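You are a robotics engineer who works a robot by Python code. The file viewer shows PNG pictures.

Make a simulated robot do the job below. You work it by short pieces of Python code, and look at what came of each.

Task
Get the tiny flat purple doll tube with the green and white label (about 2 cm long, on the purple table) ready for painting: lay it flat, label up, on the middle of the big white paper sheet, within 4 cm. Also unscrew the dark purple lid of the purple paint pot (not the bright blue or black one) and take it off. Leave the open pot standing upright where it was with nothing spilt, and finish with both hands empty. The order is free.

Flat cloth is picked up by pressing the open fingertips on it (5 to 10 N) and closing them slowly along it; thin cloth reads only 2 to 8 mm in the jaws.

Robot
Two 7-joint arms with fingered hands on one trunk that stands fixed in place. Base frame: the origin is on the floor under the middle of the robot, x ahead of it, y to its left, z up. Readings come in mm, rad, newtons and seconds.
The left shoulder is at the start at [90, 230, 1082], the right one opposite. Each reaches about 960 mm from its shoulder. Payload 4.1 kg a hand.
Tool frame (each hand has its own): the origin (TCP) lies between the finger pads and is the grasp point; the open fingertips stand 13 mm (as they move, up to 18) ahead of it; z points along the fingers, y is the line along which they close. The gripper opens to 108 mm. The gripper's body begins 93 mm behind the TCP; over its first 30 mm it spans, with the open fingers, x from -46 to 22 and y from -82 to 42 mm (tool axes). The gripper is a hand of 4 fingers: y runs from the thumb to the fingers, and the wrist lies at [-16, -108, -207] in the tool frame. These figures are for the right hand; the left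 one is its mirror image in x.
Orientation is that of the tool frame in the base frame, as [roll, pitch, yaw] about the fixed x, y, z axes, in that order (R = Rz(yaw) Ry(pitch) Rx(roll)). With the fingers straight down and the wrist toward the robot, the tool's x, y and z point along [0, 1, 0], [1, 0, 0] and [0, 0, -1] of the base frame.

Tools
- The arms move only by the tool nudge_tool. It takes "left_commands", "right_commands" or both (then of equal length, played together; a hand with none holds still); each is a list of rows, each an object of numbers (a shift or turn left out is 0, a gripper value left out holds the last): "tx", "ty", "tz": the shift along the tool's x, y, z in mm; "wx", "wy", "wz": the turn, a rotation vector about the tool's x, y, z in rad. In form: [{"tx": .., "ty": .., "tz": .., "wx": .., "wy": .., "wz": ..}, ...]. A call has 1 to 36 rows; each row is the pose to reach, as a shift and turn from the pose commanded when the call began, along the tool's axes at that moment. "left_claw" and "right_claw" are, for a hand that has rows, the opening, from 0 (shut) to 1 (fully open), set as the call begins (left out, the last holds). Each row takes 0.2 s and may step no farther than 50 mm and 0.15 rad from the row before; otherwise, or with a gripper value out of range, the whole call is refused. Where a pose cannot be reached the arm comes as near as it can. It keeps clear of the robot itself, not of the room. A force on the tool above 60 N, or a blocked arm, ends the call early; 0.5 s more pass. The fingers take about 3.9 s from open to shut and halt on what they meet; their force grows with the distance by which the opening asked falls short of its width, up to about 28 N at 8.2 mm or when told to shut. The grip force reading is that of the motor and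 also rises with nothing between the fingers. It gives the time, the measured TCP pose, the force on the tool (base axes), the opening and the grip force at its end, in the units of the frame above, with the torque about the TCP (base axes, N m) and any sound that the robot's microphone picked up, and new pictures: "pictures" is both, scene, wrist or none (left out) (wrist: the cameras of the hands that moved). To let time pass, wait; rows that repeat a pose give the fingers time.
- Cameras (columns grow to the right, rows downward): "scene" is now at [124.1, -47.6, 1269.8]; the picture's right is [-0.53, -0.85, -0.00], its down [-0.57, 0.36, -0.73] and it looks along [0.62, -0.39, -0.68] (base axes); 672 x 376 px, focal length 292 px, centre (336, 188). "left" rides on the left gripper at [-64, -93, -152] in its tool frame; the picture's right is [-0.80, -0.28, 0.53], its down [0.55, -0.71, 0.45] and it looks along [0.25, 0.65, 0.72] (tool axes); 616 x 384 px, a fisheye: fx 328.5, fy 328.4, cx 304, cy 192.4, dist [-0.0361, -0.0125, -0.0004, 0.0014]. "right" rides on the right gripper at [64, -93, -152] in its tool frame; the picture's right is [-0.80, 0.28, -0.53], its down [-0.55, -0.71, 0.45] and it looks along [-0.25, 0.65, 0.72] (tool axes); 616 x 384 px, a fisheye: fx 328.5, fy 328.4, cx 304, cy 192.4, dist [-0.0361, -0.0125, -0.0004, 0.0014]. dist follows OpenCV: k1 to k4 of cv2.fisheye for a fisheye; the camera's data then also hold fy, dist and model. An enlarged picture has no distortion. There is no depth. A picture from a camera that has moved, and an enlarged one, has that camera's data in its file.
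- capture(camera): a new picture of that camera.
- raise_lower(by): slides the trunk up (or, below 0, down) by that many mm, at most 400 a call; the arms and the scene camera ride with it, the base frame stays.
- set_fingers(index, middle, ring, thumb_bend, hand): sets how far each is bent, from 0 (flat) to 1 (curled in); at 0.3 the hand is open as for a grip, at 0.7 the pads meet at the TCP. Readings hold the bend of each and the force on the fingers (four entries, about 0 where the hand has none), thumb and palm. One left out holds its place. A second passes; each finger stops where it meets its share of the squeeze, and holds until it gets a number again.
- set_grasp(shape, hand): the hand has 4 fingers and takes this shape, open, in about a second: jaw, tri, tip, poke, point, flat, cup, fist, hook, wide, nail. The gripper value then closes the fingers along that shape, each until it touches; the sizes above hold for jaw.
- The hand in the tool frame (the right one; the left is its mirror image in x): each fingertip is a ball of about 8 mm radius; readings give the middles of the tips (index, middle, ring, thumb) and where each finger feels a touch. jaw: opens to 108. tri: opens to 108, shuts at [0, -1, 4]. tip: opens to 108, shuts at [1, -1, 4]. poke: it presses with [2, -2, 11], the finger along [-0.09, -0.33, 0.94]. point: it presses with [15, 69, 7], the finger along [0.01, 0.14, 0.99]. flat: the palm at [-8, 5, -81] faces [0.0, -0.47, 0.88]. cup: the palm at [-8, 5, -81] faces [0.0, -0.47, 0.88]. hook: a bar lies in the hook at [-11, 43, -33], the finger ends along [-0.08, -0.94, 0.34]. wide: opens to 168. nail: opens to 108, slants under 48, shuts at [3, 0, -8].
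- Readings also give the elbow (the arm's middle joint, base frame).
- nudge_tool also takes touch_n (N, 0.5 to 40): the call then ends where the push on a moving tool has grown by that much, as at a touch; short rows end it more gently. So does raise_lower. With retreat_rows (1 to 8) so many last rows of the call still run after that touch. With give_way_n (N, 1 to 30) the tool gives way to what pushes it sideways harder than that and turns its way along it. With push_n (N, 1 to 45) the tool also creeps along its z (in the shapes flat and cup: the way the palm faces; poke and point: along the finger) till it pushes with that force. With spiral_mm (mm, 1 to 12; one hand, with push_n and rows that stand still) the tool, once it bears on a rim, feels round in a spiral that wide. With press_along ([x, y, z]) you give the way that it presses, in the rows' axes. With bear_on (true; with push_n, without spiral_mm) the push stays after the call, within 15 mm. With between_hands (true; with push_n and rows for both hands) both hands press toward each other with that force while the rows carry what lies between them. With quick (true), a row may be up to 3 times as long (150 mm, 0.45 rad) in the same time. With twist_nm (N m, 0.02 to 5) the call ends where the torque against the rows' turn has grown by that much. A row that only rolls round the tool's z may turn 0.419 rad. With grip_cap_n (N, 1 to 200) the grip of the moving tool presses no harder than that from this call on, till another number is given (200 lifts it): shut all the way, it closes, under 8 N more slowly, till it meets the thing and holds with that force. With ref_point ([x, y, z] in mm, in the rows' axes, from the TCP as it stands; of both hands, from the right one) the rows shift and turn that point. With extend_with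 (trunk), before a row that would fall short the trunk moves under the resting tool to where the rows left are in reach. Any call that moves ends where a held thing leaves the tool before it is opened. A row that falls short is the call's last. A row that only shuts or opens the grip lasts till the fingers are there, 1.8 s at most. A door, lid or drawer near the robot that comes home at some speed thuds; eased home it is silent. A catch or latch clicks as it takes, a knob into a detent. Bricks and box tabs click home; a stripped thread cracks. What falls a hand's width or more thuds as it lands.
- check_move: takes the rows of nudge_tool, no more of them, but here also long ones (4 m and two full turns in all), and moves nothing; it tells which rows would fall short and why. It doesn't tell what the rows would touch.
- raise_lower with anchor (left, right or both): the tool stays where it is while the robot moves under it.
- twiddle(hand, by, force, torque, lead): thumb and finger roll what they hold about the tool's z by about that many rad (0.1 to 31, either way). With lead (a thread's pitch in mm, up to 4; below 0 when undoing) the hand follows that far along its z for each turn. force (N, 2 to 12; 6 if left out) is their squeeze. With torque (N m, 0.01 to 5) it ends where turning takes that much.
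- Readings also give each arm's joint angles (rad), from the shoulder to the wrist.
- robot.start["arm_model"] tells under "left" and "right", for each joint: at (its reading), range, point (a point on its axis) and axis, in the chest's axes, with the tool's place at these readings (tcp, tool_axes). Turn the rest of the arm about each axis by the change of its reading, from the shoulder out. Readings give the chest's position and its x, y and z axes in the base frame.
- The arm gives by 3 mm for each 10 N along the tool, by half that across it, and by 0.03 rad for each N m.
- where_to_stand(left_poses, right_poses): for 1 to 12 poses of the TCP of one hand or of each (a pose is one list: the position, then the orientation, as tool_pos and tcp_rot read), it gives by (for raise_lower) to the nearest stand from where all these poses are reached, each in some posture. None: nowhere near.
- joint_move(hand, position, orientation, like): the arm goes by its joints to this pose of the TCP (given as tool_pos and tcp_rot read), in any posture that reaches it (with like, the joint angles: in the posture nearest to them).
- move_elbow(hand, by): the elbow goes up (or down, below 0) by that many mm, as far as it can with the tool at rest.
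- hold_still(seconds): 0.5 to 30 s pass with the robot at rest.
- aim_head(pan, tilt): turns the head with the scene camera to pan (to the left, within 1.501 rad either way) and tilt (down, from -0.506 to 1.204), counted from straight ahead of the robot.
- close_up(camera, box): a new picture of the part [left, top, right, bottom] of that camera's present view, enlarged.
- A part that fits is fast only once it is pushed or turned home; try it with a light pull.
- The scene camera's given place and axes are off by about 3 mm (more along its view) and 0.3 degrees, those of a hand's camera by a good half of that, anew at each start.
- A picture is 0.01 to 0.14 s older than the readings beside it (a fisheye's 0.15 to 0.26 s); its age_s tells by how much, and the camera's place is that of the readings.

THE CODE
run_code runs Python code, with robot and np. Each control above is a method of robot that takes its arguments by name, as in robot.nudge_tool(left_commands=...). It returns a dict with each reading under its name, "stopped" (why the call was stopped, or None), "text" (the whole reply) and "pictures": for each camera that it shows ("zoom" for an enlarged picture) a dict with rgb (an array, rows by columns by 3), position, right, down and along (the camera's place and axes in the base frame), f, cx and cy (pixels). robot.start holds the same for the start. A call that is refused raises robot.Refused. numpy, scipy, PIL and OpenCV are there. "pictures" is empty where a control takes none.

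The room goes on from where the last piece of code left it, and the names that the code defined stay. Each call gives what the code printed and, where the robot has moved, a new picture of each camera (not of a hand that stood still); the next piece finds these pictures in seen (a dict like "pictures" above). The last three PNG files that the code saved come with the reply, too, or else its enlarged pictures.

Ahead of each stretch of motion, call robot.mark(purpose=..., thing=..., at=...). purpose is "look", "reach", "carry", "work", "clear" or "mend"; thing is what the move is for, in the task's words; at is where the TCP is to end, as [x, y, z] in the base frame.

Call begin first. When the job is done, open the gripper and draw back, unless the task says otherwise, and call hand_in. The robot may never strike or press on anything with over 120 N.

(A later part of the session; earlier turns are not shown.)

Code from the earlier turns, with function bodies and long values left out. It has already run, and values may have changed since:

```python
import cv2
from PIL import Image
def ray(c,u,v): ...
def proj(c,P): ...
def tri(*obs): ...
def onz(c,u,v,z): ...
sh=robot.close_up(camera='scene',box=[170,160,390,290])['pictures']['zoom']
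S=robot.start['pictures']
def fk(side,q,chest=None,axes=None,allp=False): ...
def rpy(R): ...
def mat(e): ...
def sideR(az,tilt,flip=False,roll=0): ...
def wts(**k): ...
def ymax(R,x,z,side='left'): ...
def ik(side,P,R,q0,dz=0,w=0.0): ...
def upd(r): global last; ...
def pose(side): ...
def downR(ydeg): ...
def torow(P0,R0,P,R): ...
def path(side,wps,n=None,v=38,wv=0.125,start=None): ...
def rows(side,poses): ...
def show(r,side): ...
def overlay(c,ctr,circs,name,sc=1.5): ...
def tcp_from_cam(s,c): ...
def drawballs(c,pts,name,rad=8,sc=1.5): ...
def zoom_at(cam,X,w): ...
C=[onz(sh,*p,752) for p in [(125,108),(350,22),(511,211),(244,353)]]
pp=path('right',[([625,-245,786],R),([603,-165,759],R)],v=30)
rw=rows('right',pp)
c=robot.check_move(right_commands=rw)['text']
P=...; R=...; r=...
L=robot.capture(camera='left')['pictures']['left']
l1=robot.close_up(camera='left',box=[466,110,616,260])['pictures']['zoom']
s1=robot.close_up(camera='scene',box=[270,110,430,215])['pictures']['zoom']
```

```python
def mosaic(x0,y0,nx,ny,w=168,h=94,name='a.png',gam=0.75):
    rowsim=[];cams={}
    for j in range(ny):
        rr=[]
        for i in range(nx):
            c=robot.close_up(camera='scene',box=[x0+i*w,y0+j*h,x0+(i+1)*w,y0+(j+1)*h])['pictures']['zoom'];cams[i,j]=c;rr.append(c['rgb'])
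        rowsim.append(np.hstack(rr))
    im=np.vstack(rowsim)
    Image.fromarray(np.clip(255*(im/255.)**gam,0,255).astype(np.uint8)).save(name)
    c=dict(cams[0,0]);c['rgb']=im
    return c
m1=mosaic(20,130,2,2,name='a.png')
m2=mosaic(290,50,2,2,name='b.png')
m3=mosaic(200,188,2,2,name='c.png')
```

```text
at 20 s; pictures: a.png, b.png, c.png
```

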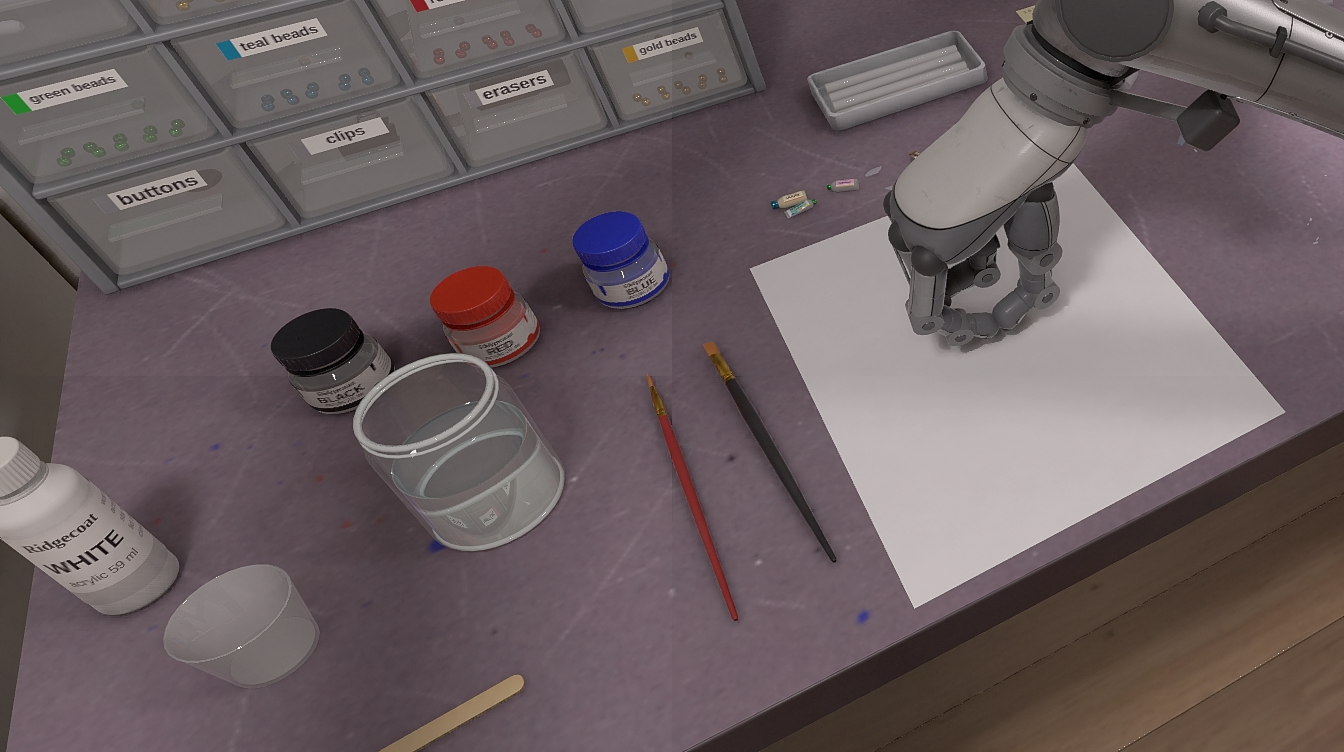

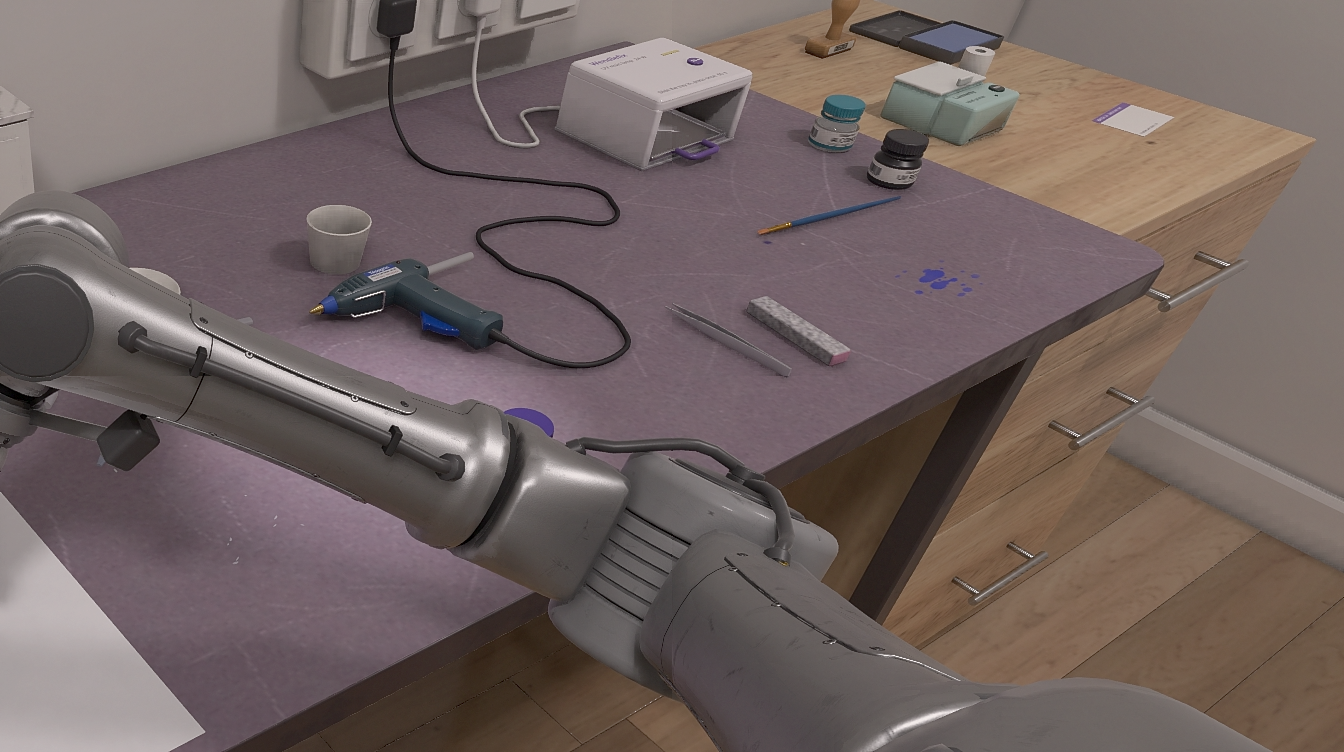

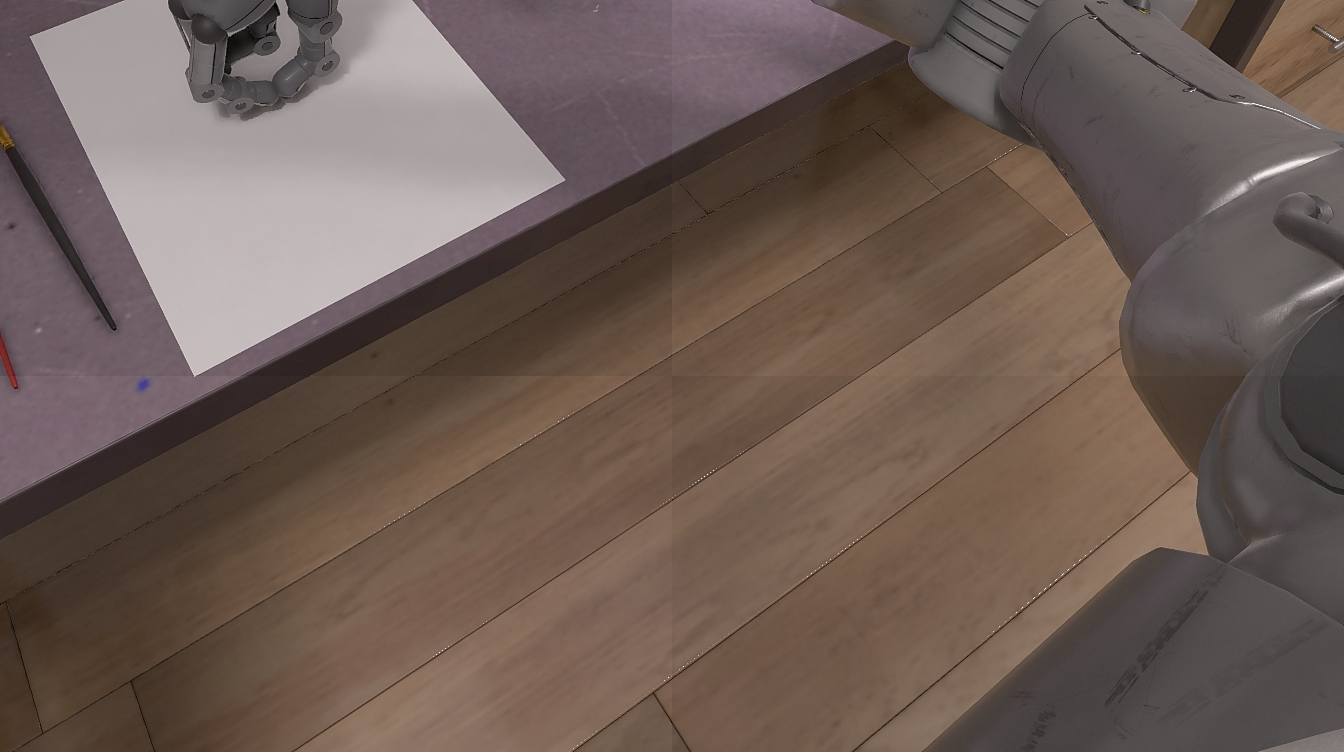

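```python
robot.mark(purpose='mend',thing='tiny flat purple doll tube',at=[650,-430,830])
P,R=pose('right')
pp=path('right',[([608,-195,795],R),([650,-430,830],downR(90))],v=36)
rw=rows('right',pp);print(len(rw))
c=robot.check_move(right_commands=rw)['text'];print(c)
if 'every row' in c:
    r=upd(robot.nudge_tool(right_commands=rw,right_claw=19/108));show(r,'right')
    m1=mosaic(240,110,2,2,w=112,h=63,name='a.png')
```

```text
11
every row is in reach
right fingertips at the last pose, as now bent (base frame): [[647.0, -421.0, 839.0], [659.0, -433.0, 889.0], [677.0, -435.0, 897.0], [647.0, -435.0, 840.0]]
t 22.3 stopped None
  right_tool_pos [650.9, -430.0, 831.1]
  right_tcp_rot [3.14, 0.001, 3.139]
  right_contact_force [0.8, 0.4, -0.5]
  right_torque [0.0, -0.03, -0.02]
  right_width 19.9
  right_gripper_force 0.1
  right_shape nail
  right_bend [0.7, 0.93, 0.95, 0.29]
  right_finger forces [0.0, 0.0, 0.0, 0.1, 0.1, 0.1]
  right_fingertips [[2.6, 18.6, -7.0], [-9.5, -4.0, -51.0], [-27.1, -7.4, -59.8], [0.4, -18.2, -9.7]]
  right_joint angles [0.848, 1.028, -0.347, 1.307, 1.784, -1.749, -1.185]
  right_elbow [324.6, -525.5, 969.9]
  right joints allow a turn about the tool's z of [3.84, -1.92]
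  chest position [5.4, -3.1, 1052.3]
at 22 s; pictures: scene, right, a.png
```

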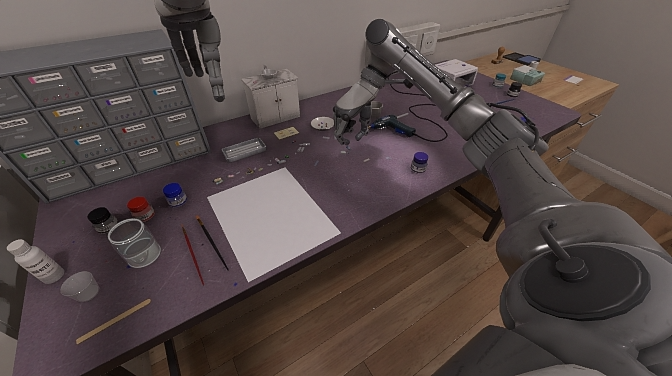

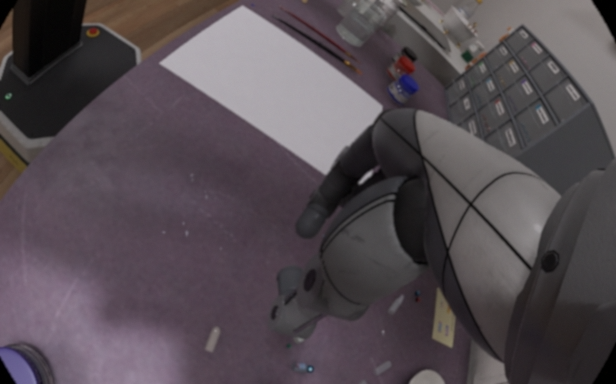

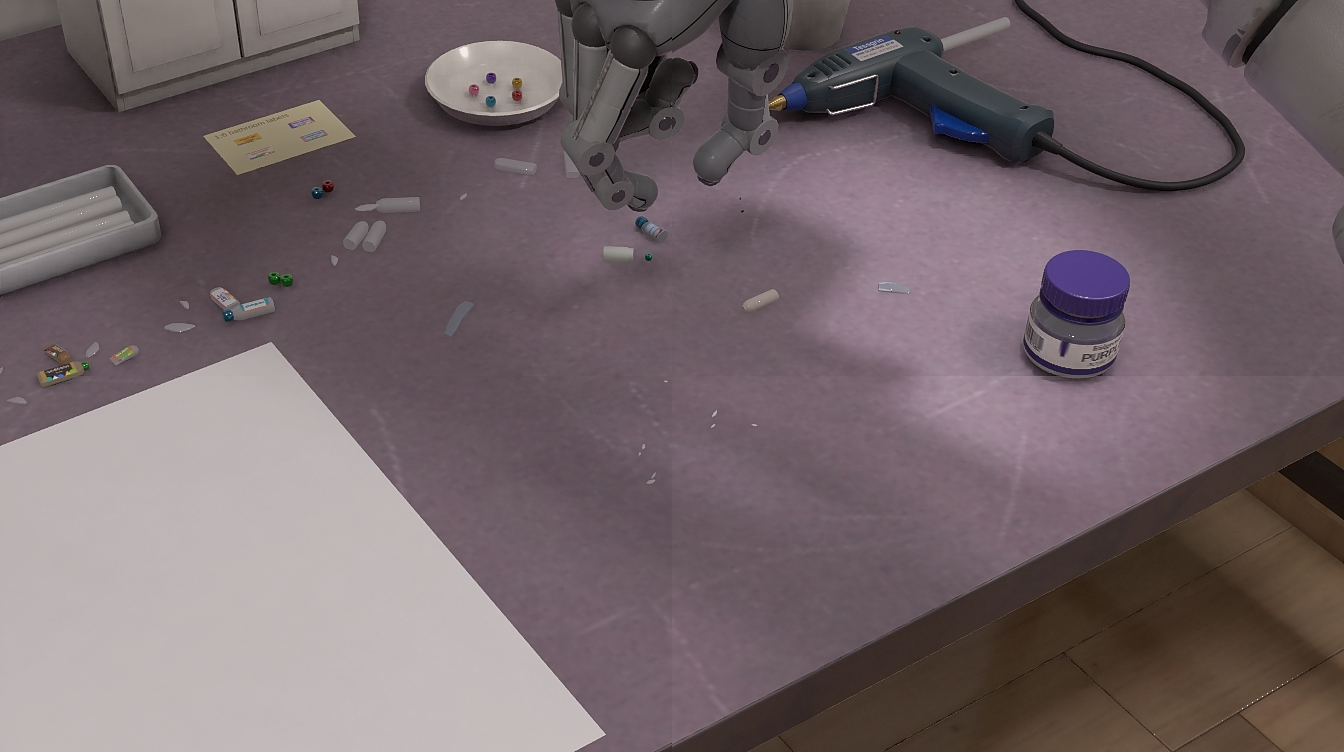

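```python
def avgcap(cam,n=4):
    cs=[robot.capture(camera=cam)['pictures'][cam] for _ in range(n)]
    c=dict(cs[0]);c['rgb']=np.mean([x['rgb'] for x in cs],0).astype(np.uint8);return c
def diff(a,b,name):
    A=cv2.cvtColor(a,cv2.COLOR_RGB2GRAY);B=cv2.cvtColor(b,cv2.COLOR_RGB2GRAY)
    p0=cv2.goodFeaturesToTrack(A,500,0.005,5);p1,st,_=cv2.calcOpticalFlowPyrLK(A,B,p0,None)
    H,_=cv2.findHomography(p0[st==1],p1[st==1],cv2.RANSAC,0.5)
    aw=cv2.warpPerspective(a,H,A.shape[::-1]).astype(np.float32)
    d=b.astype(np.float32)-aw;d=cv2.GaussianBlur(d,(0,0),0.8)-cv2.GaussianBlur(d,(0,0),5)
    Image.fromarray(cv2.resize(np.clip(128+5*d,0,255).astype(np.uint8),None,fx=2,fy=2)).save(name)
Sc=avgcap('scene');Lc=avgcap('left')
diff(S['scene']['rgb'],Sc['rgb'],'a.png');diff(S['left']['rgb'],Lc['rgb'],'b.png')
m1=mosaic(170,50,2,2,w=112,h=63,name='c.png')
```

```text
at 22 s; pictures: a.png, b.png, c.png
```

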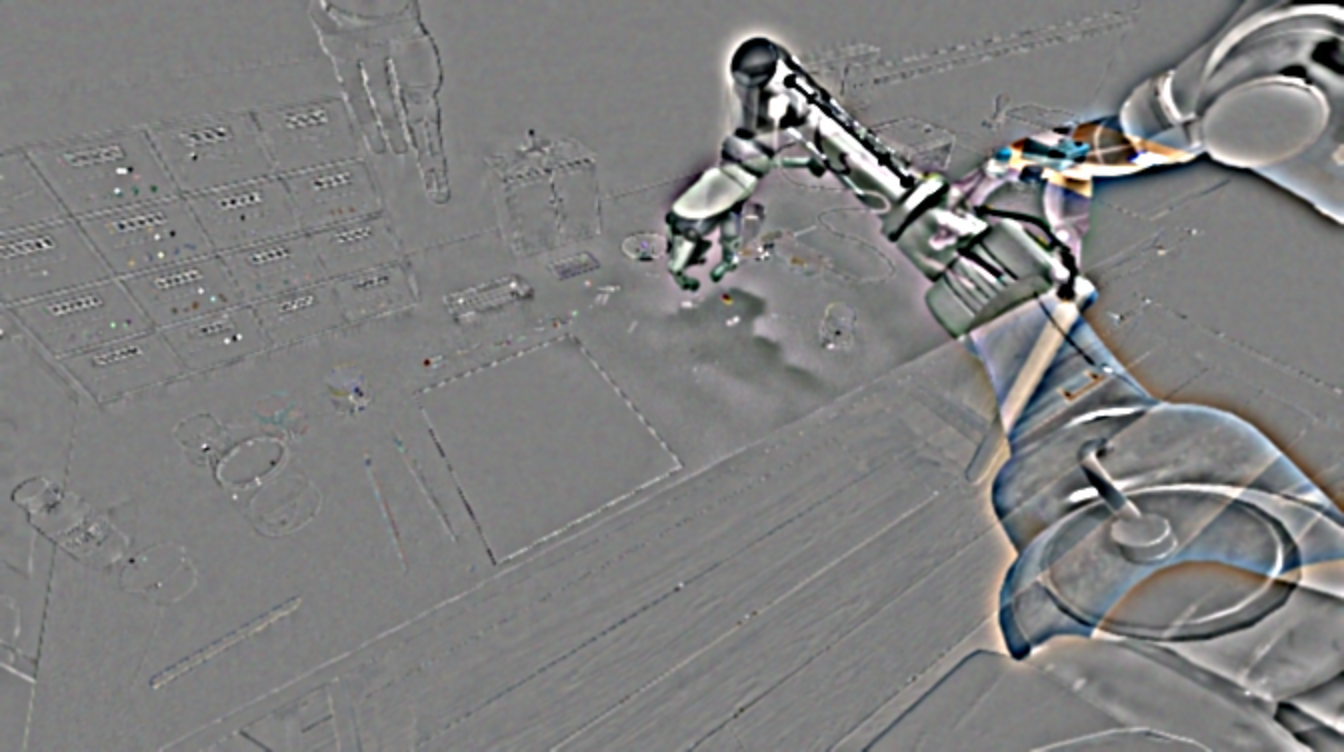

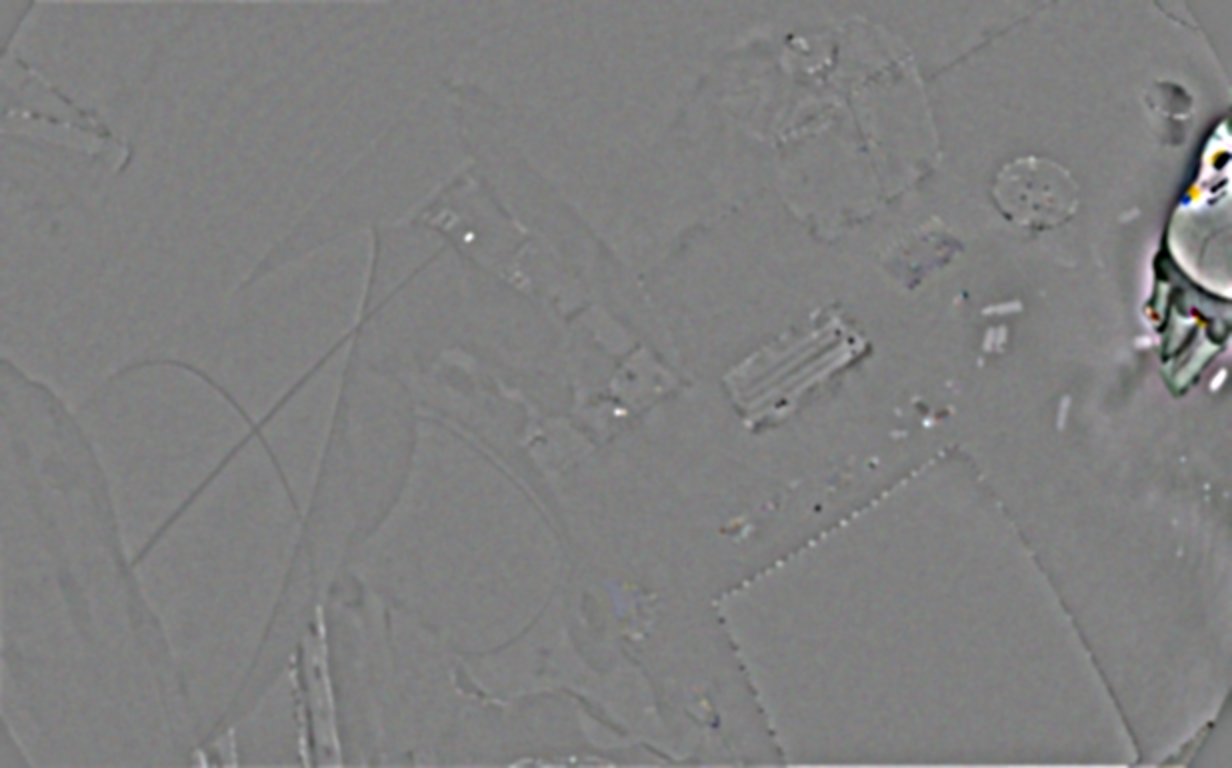

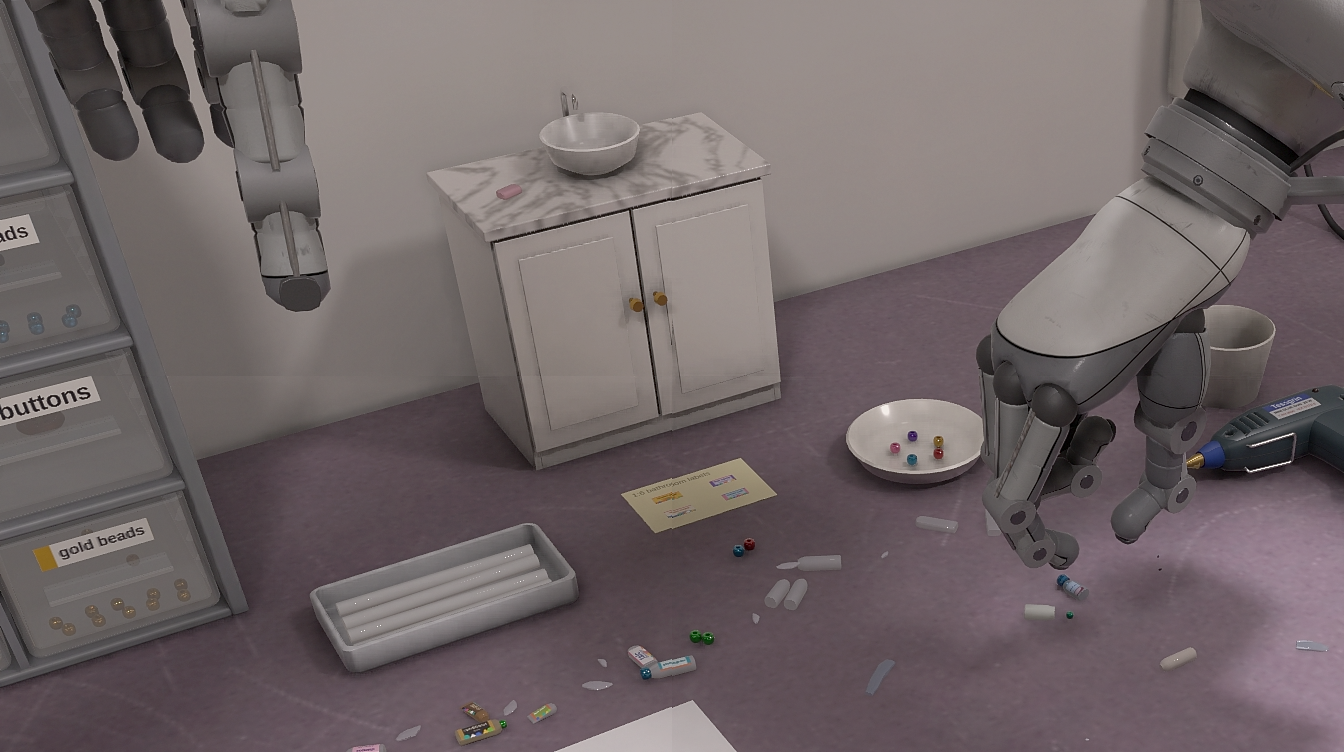

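```python
def save(c,name,gam=0.7,sc=1):
    im=c['rgb'] if isinstance(c,dict) else c
    if sc!=1: im=cv2.resize(im,None,fx=sc,fy=sc,interpolation=cv2.INTER_CUBIC)
    Image.fromarray(np.clip(255*(im/255.)**gam,0,255).astype(np.uint8)).save(name)
def tiles(cam,boxes,name,nx=2):
    cs=[robot.close_up(camera=cam,box=b)['pictures']['zoom'] for b in boxes]
    im=np.vstack([np.hstack([c['rgb'] for c in cs[i:i+nx]]) for i in range(0,len(cs),nx)])
    save(im,name);return cs
t1=tiles('right',[[0,0,110,110],[100,0,210,110],[0,100,110,210],[200,0,310,110]],'a.png')
m2=mosaic(0,188,2,2,name='b.png')
m3=mosaic(300,188,2,2,name='c.png')
```

```text
at 22 s; pictures: a.png, b.png, c.png
```

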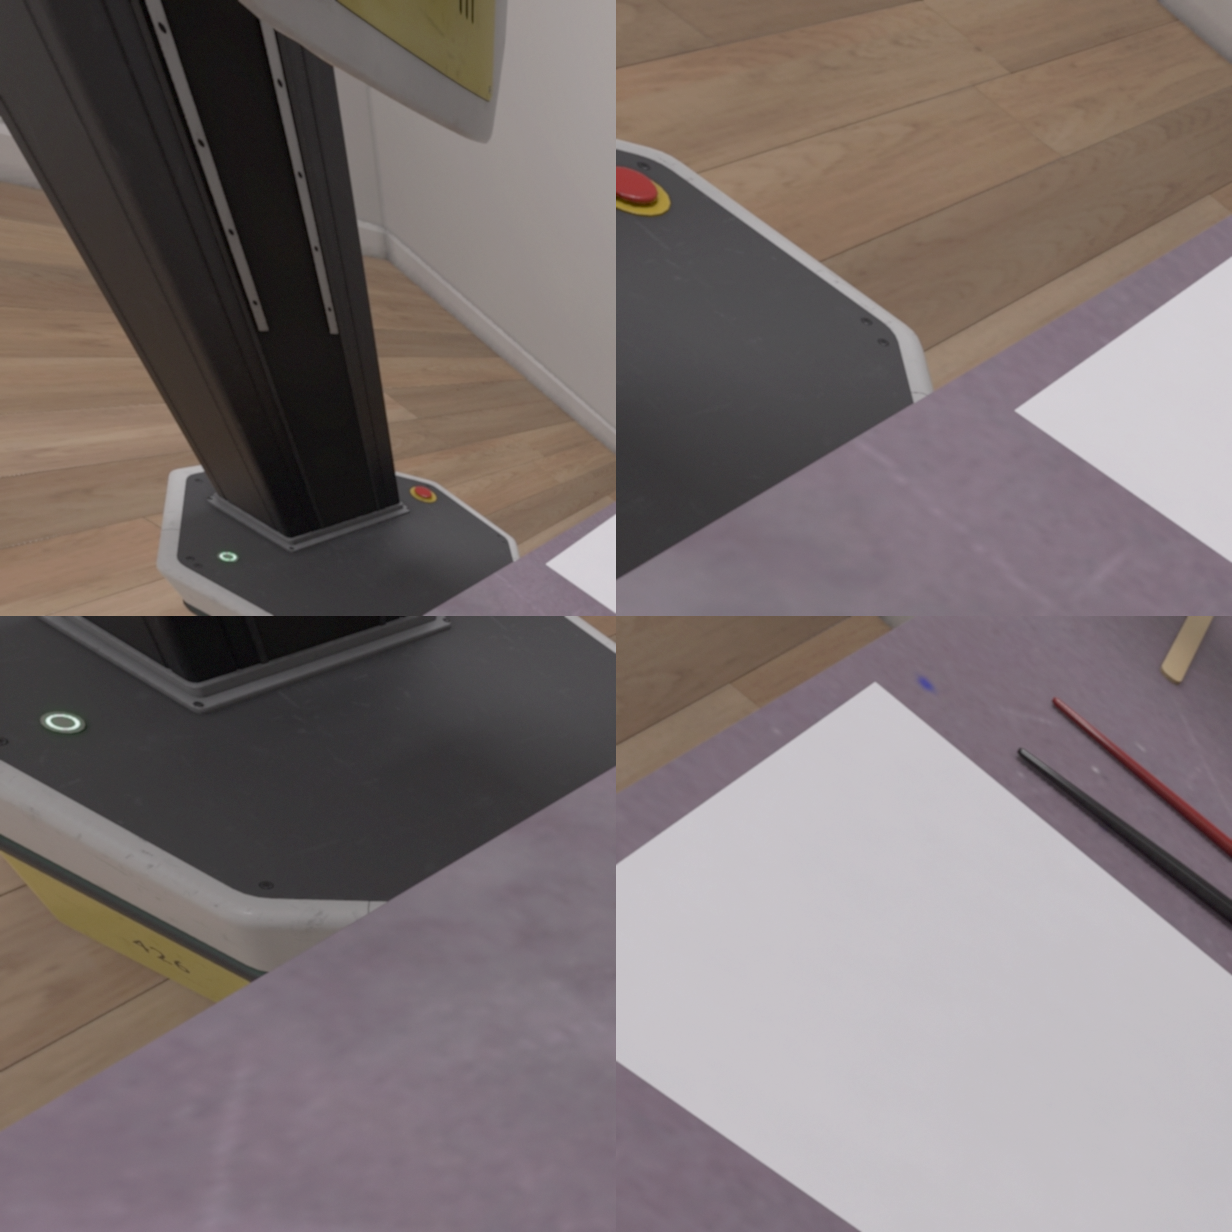

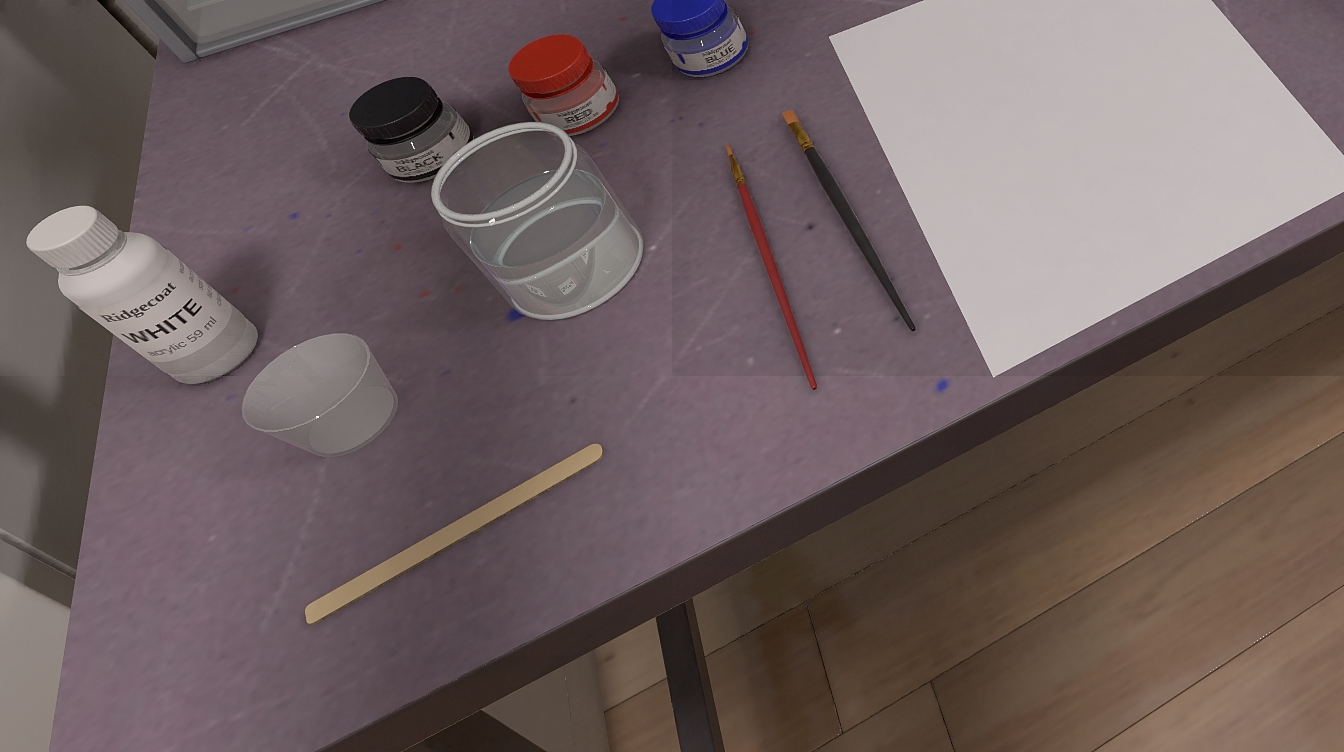

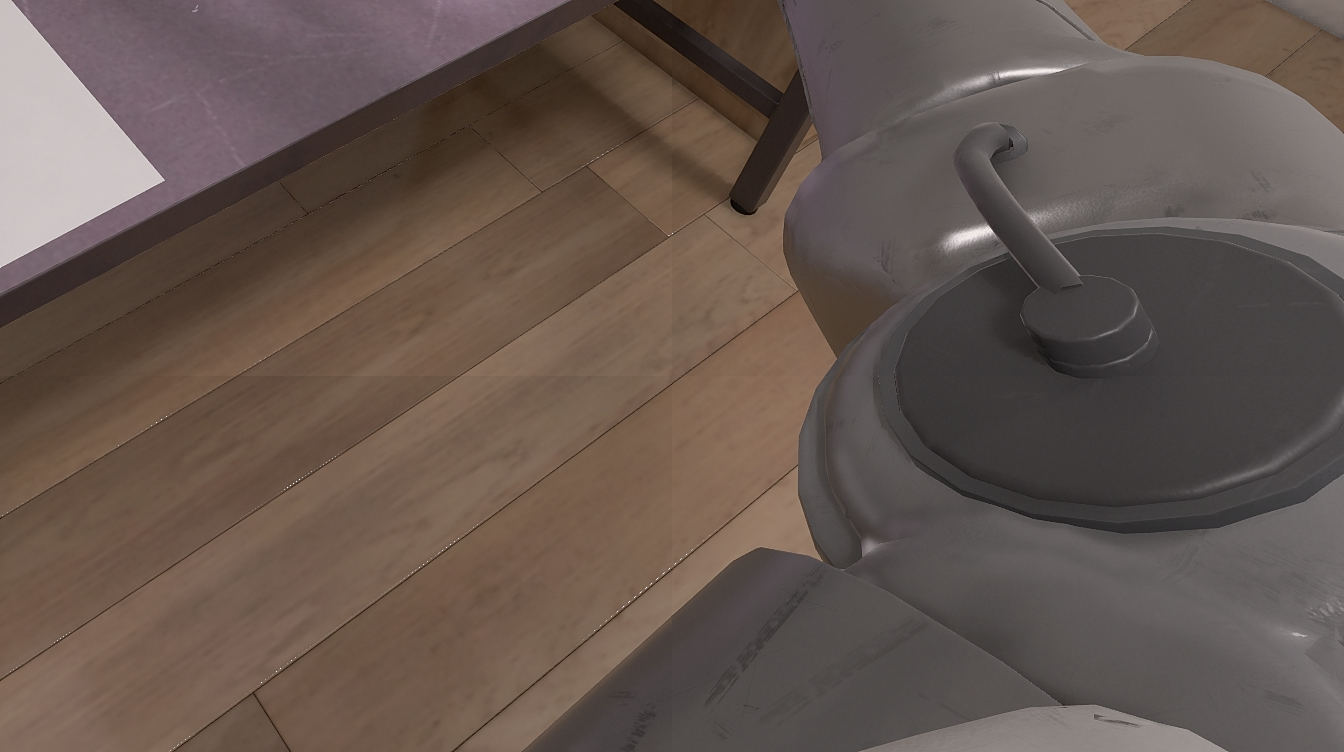

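```python
t1=tiles('left',[[555,25,615,85],[470,0,570,100],[480,60,580,160],[310,100,450,240]],'a.png')
t2=tiles('right',[[0,284,100,384],[380,284,500,384],[320,0,440,120],[400,0,600,160]],'b.png')
m1=mosaic(320,70,2,2,w=84,h=47,name='c.png')
```

```text
at 22 s; pictures: a.png, b.png, c.png
```

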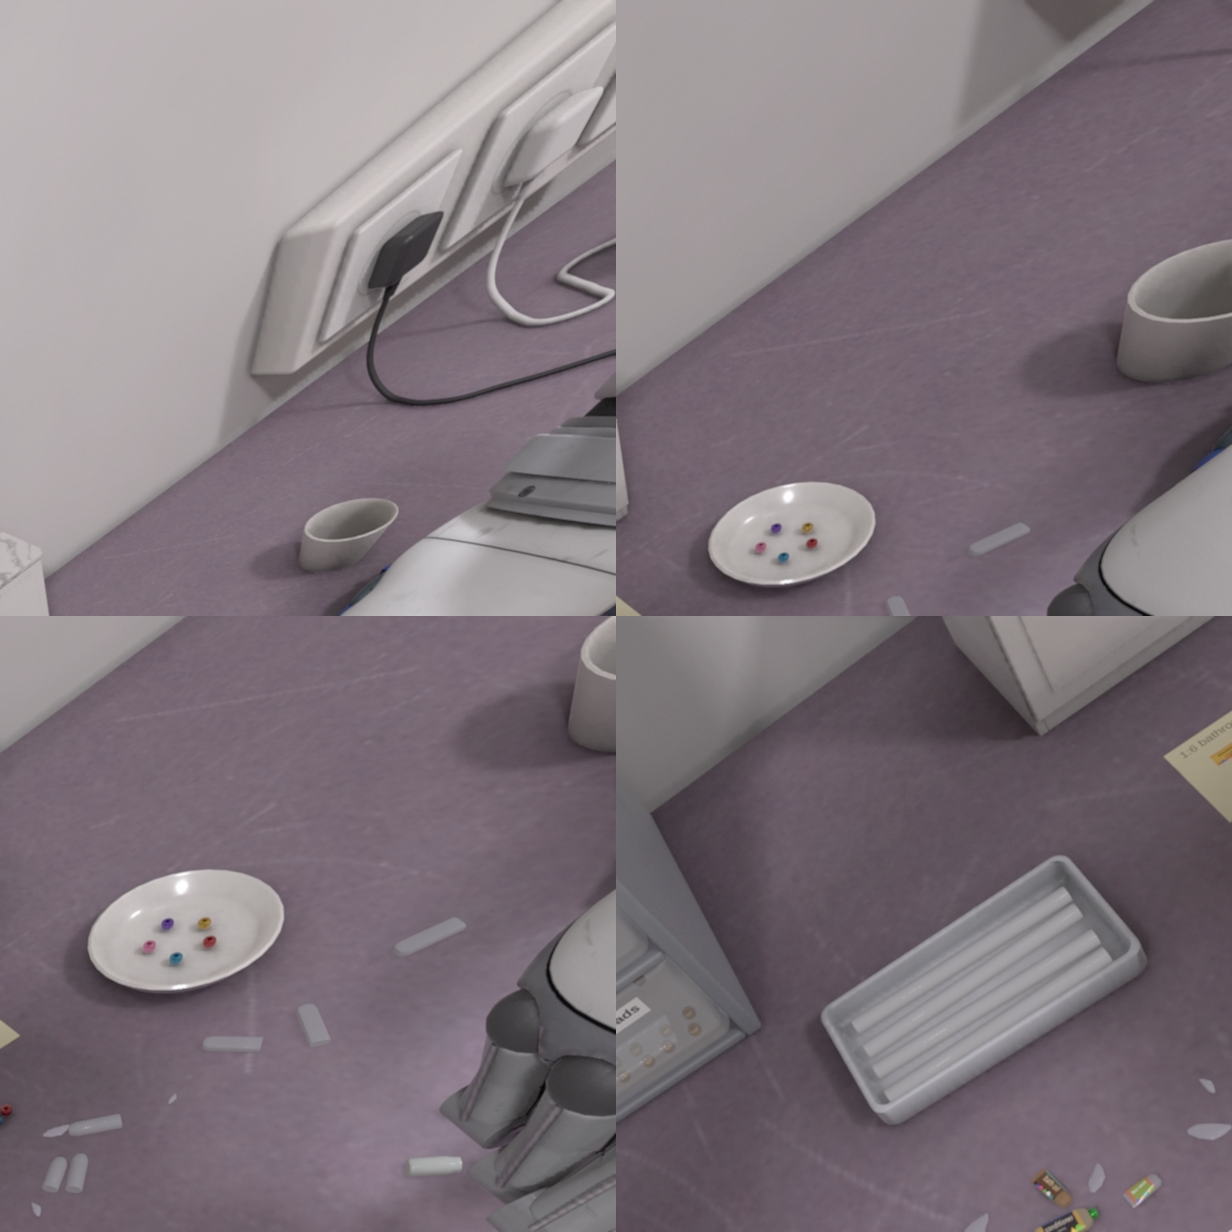

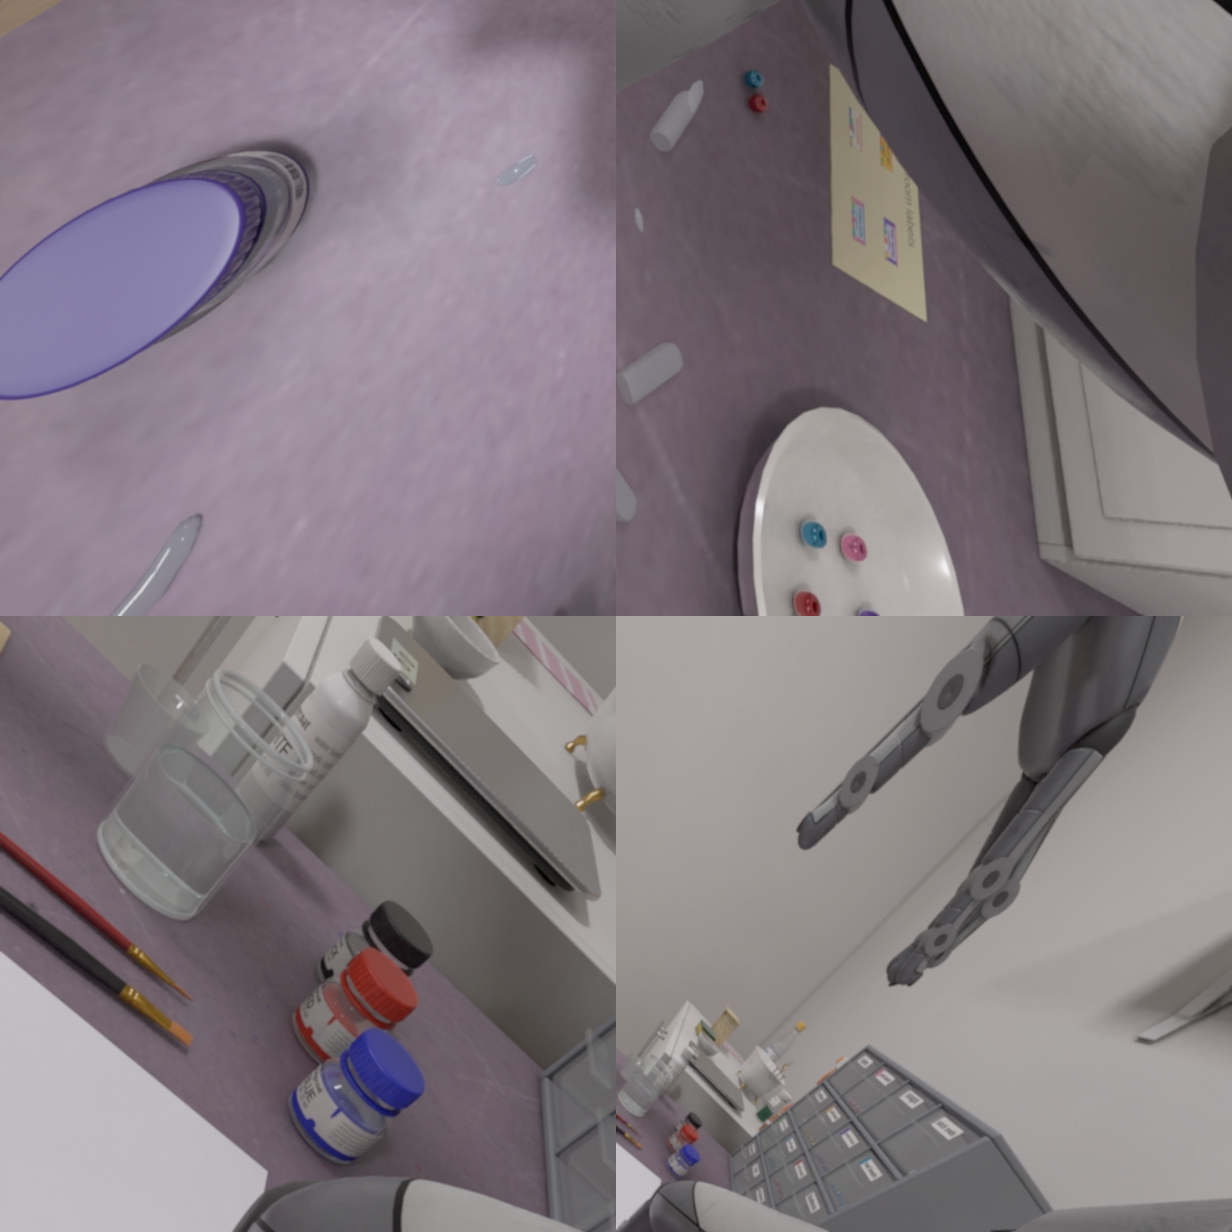

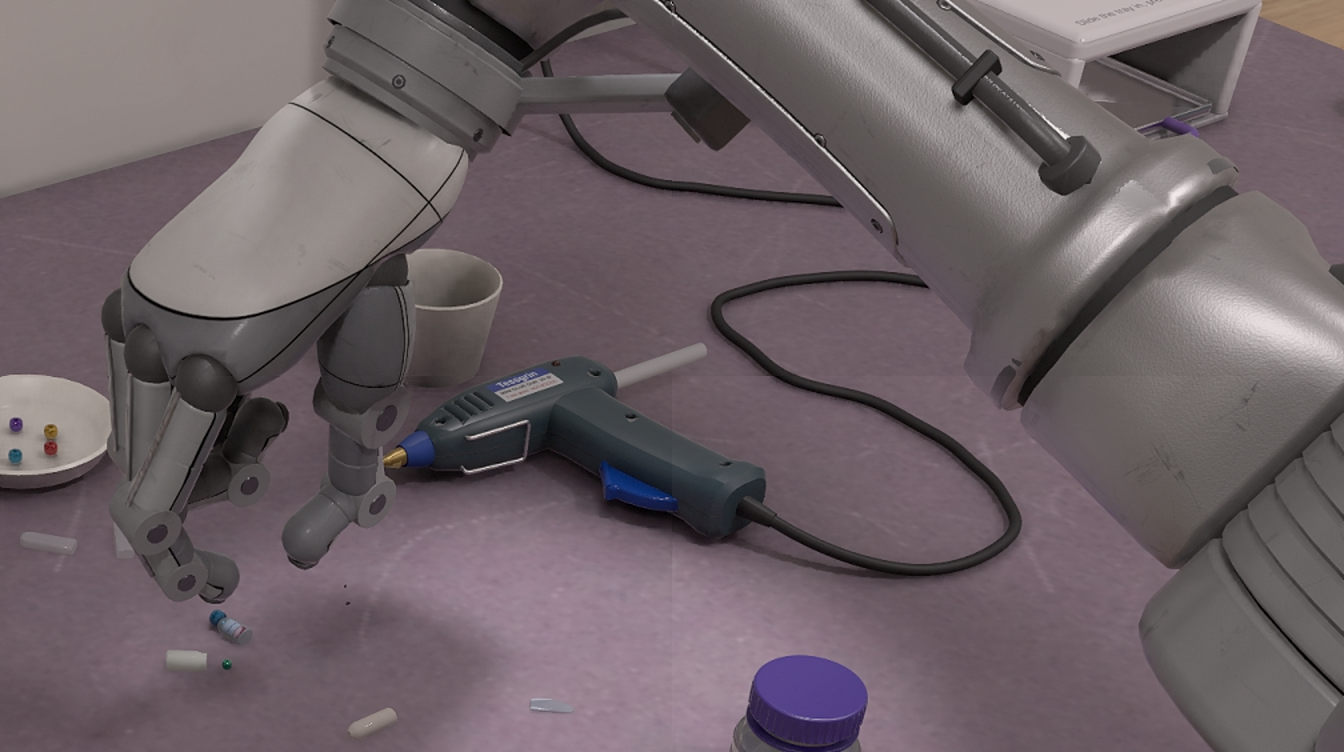

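```python
t1=tiles('right',[[0,20,45,65],[0,60,50,110],[0,100,70,260],[0,0,80,384]],'a.png')
t2=tiles('right',[[50,0,110,50],[100,0,160,60],[140,0,200,60],[20,0,70,40]],'b.png')
j=robot.close_up(camera='scene',box=[90,215,190,271])['pictures']['zoom'];save(j,'c.png',sc=1.5)
for c in t1+t2:
    print(c['f'],[onz(c,u,v,0)[:2].round() for u,v in ((0,0),(615,0),(0,615),(615,615))])
print([onz(Sc,u,v,0)[:2].round() for u,v in ((170,345),(350,245),(450,192),(200,376),(440,376),(500,300))])
```

```text
391.8 [array([-2298.,  1176.]), array([-20910.,  30453.]), array([-504., -248.]), array([-88., 622.])]
1007.2 [array([-649.,   93.]), array([-564.,  501.]), array([-205., -301.]), array([-18., -95.])]
764.7 [array([-349., -149.]), array([-106.,  258.]), array([  96., -548.]), array([ 418., -385.])]
143.6 [array([-2297.,  1176.]), array([   33., -2491.]), array([  486., -1034.]), array([6325., -987.])]
1121.9 [array([-833.,  537.]), array([-810., 1247.]), array([-291.,   -1.]), array([-98., 339.])]
1616.4 [array([-531.,  677.]), array([-413., 1248.]), array([-129.,  201.]), array([ 68., 525.])]
1912.3 [array([-367.,  835.]), array([-207., 1415.]), array([-10., 355.]), array([204., 698.])]
930.4 [array([-1050.,   443.]), array([-1132.,  1183.]), array([-430., -105.]), array([-270.,  224.])]
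[array([853., 287.]), array([ 873., -605.]), array([  874., -1367.]), array([677., 211.]), array([ 195., -555.]), array([  262., -1009.])]
at 22 s; pictures: a.png, b.png, c.png
```

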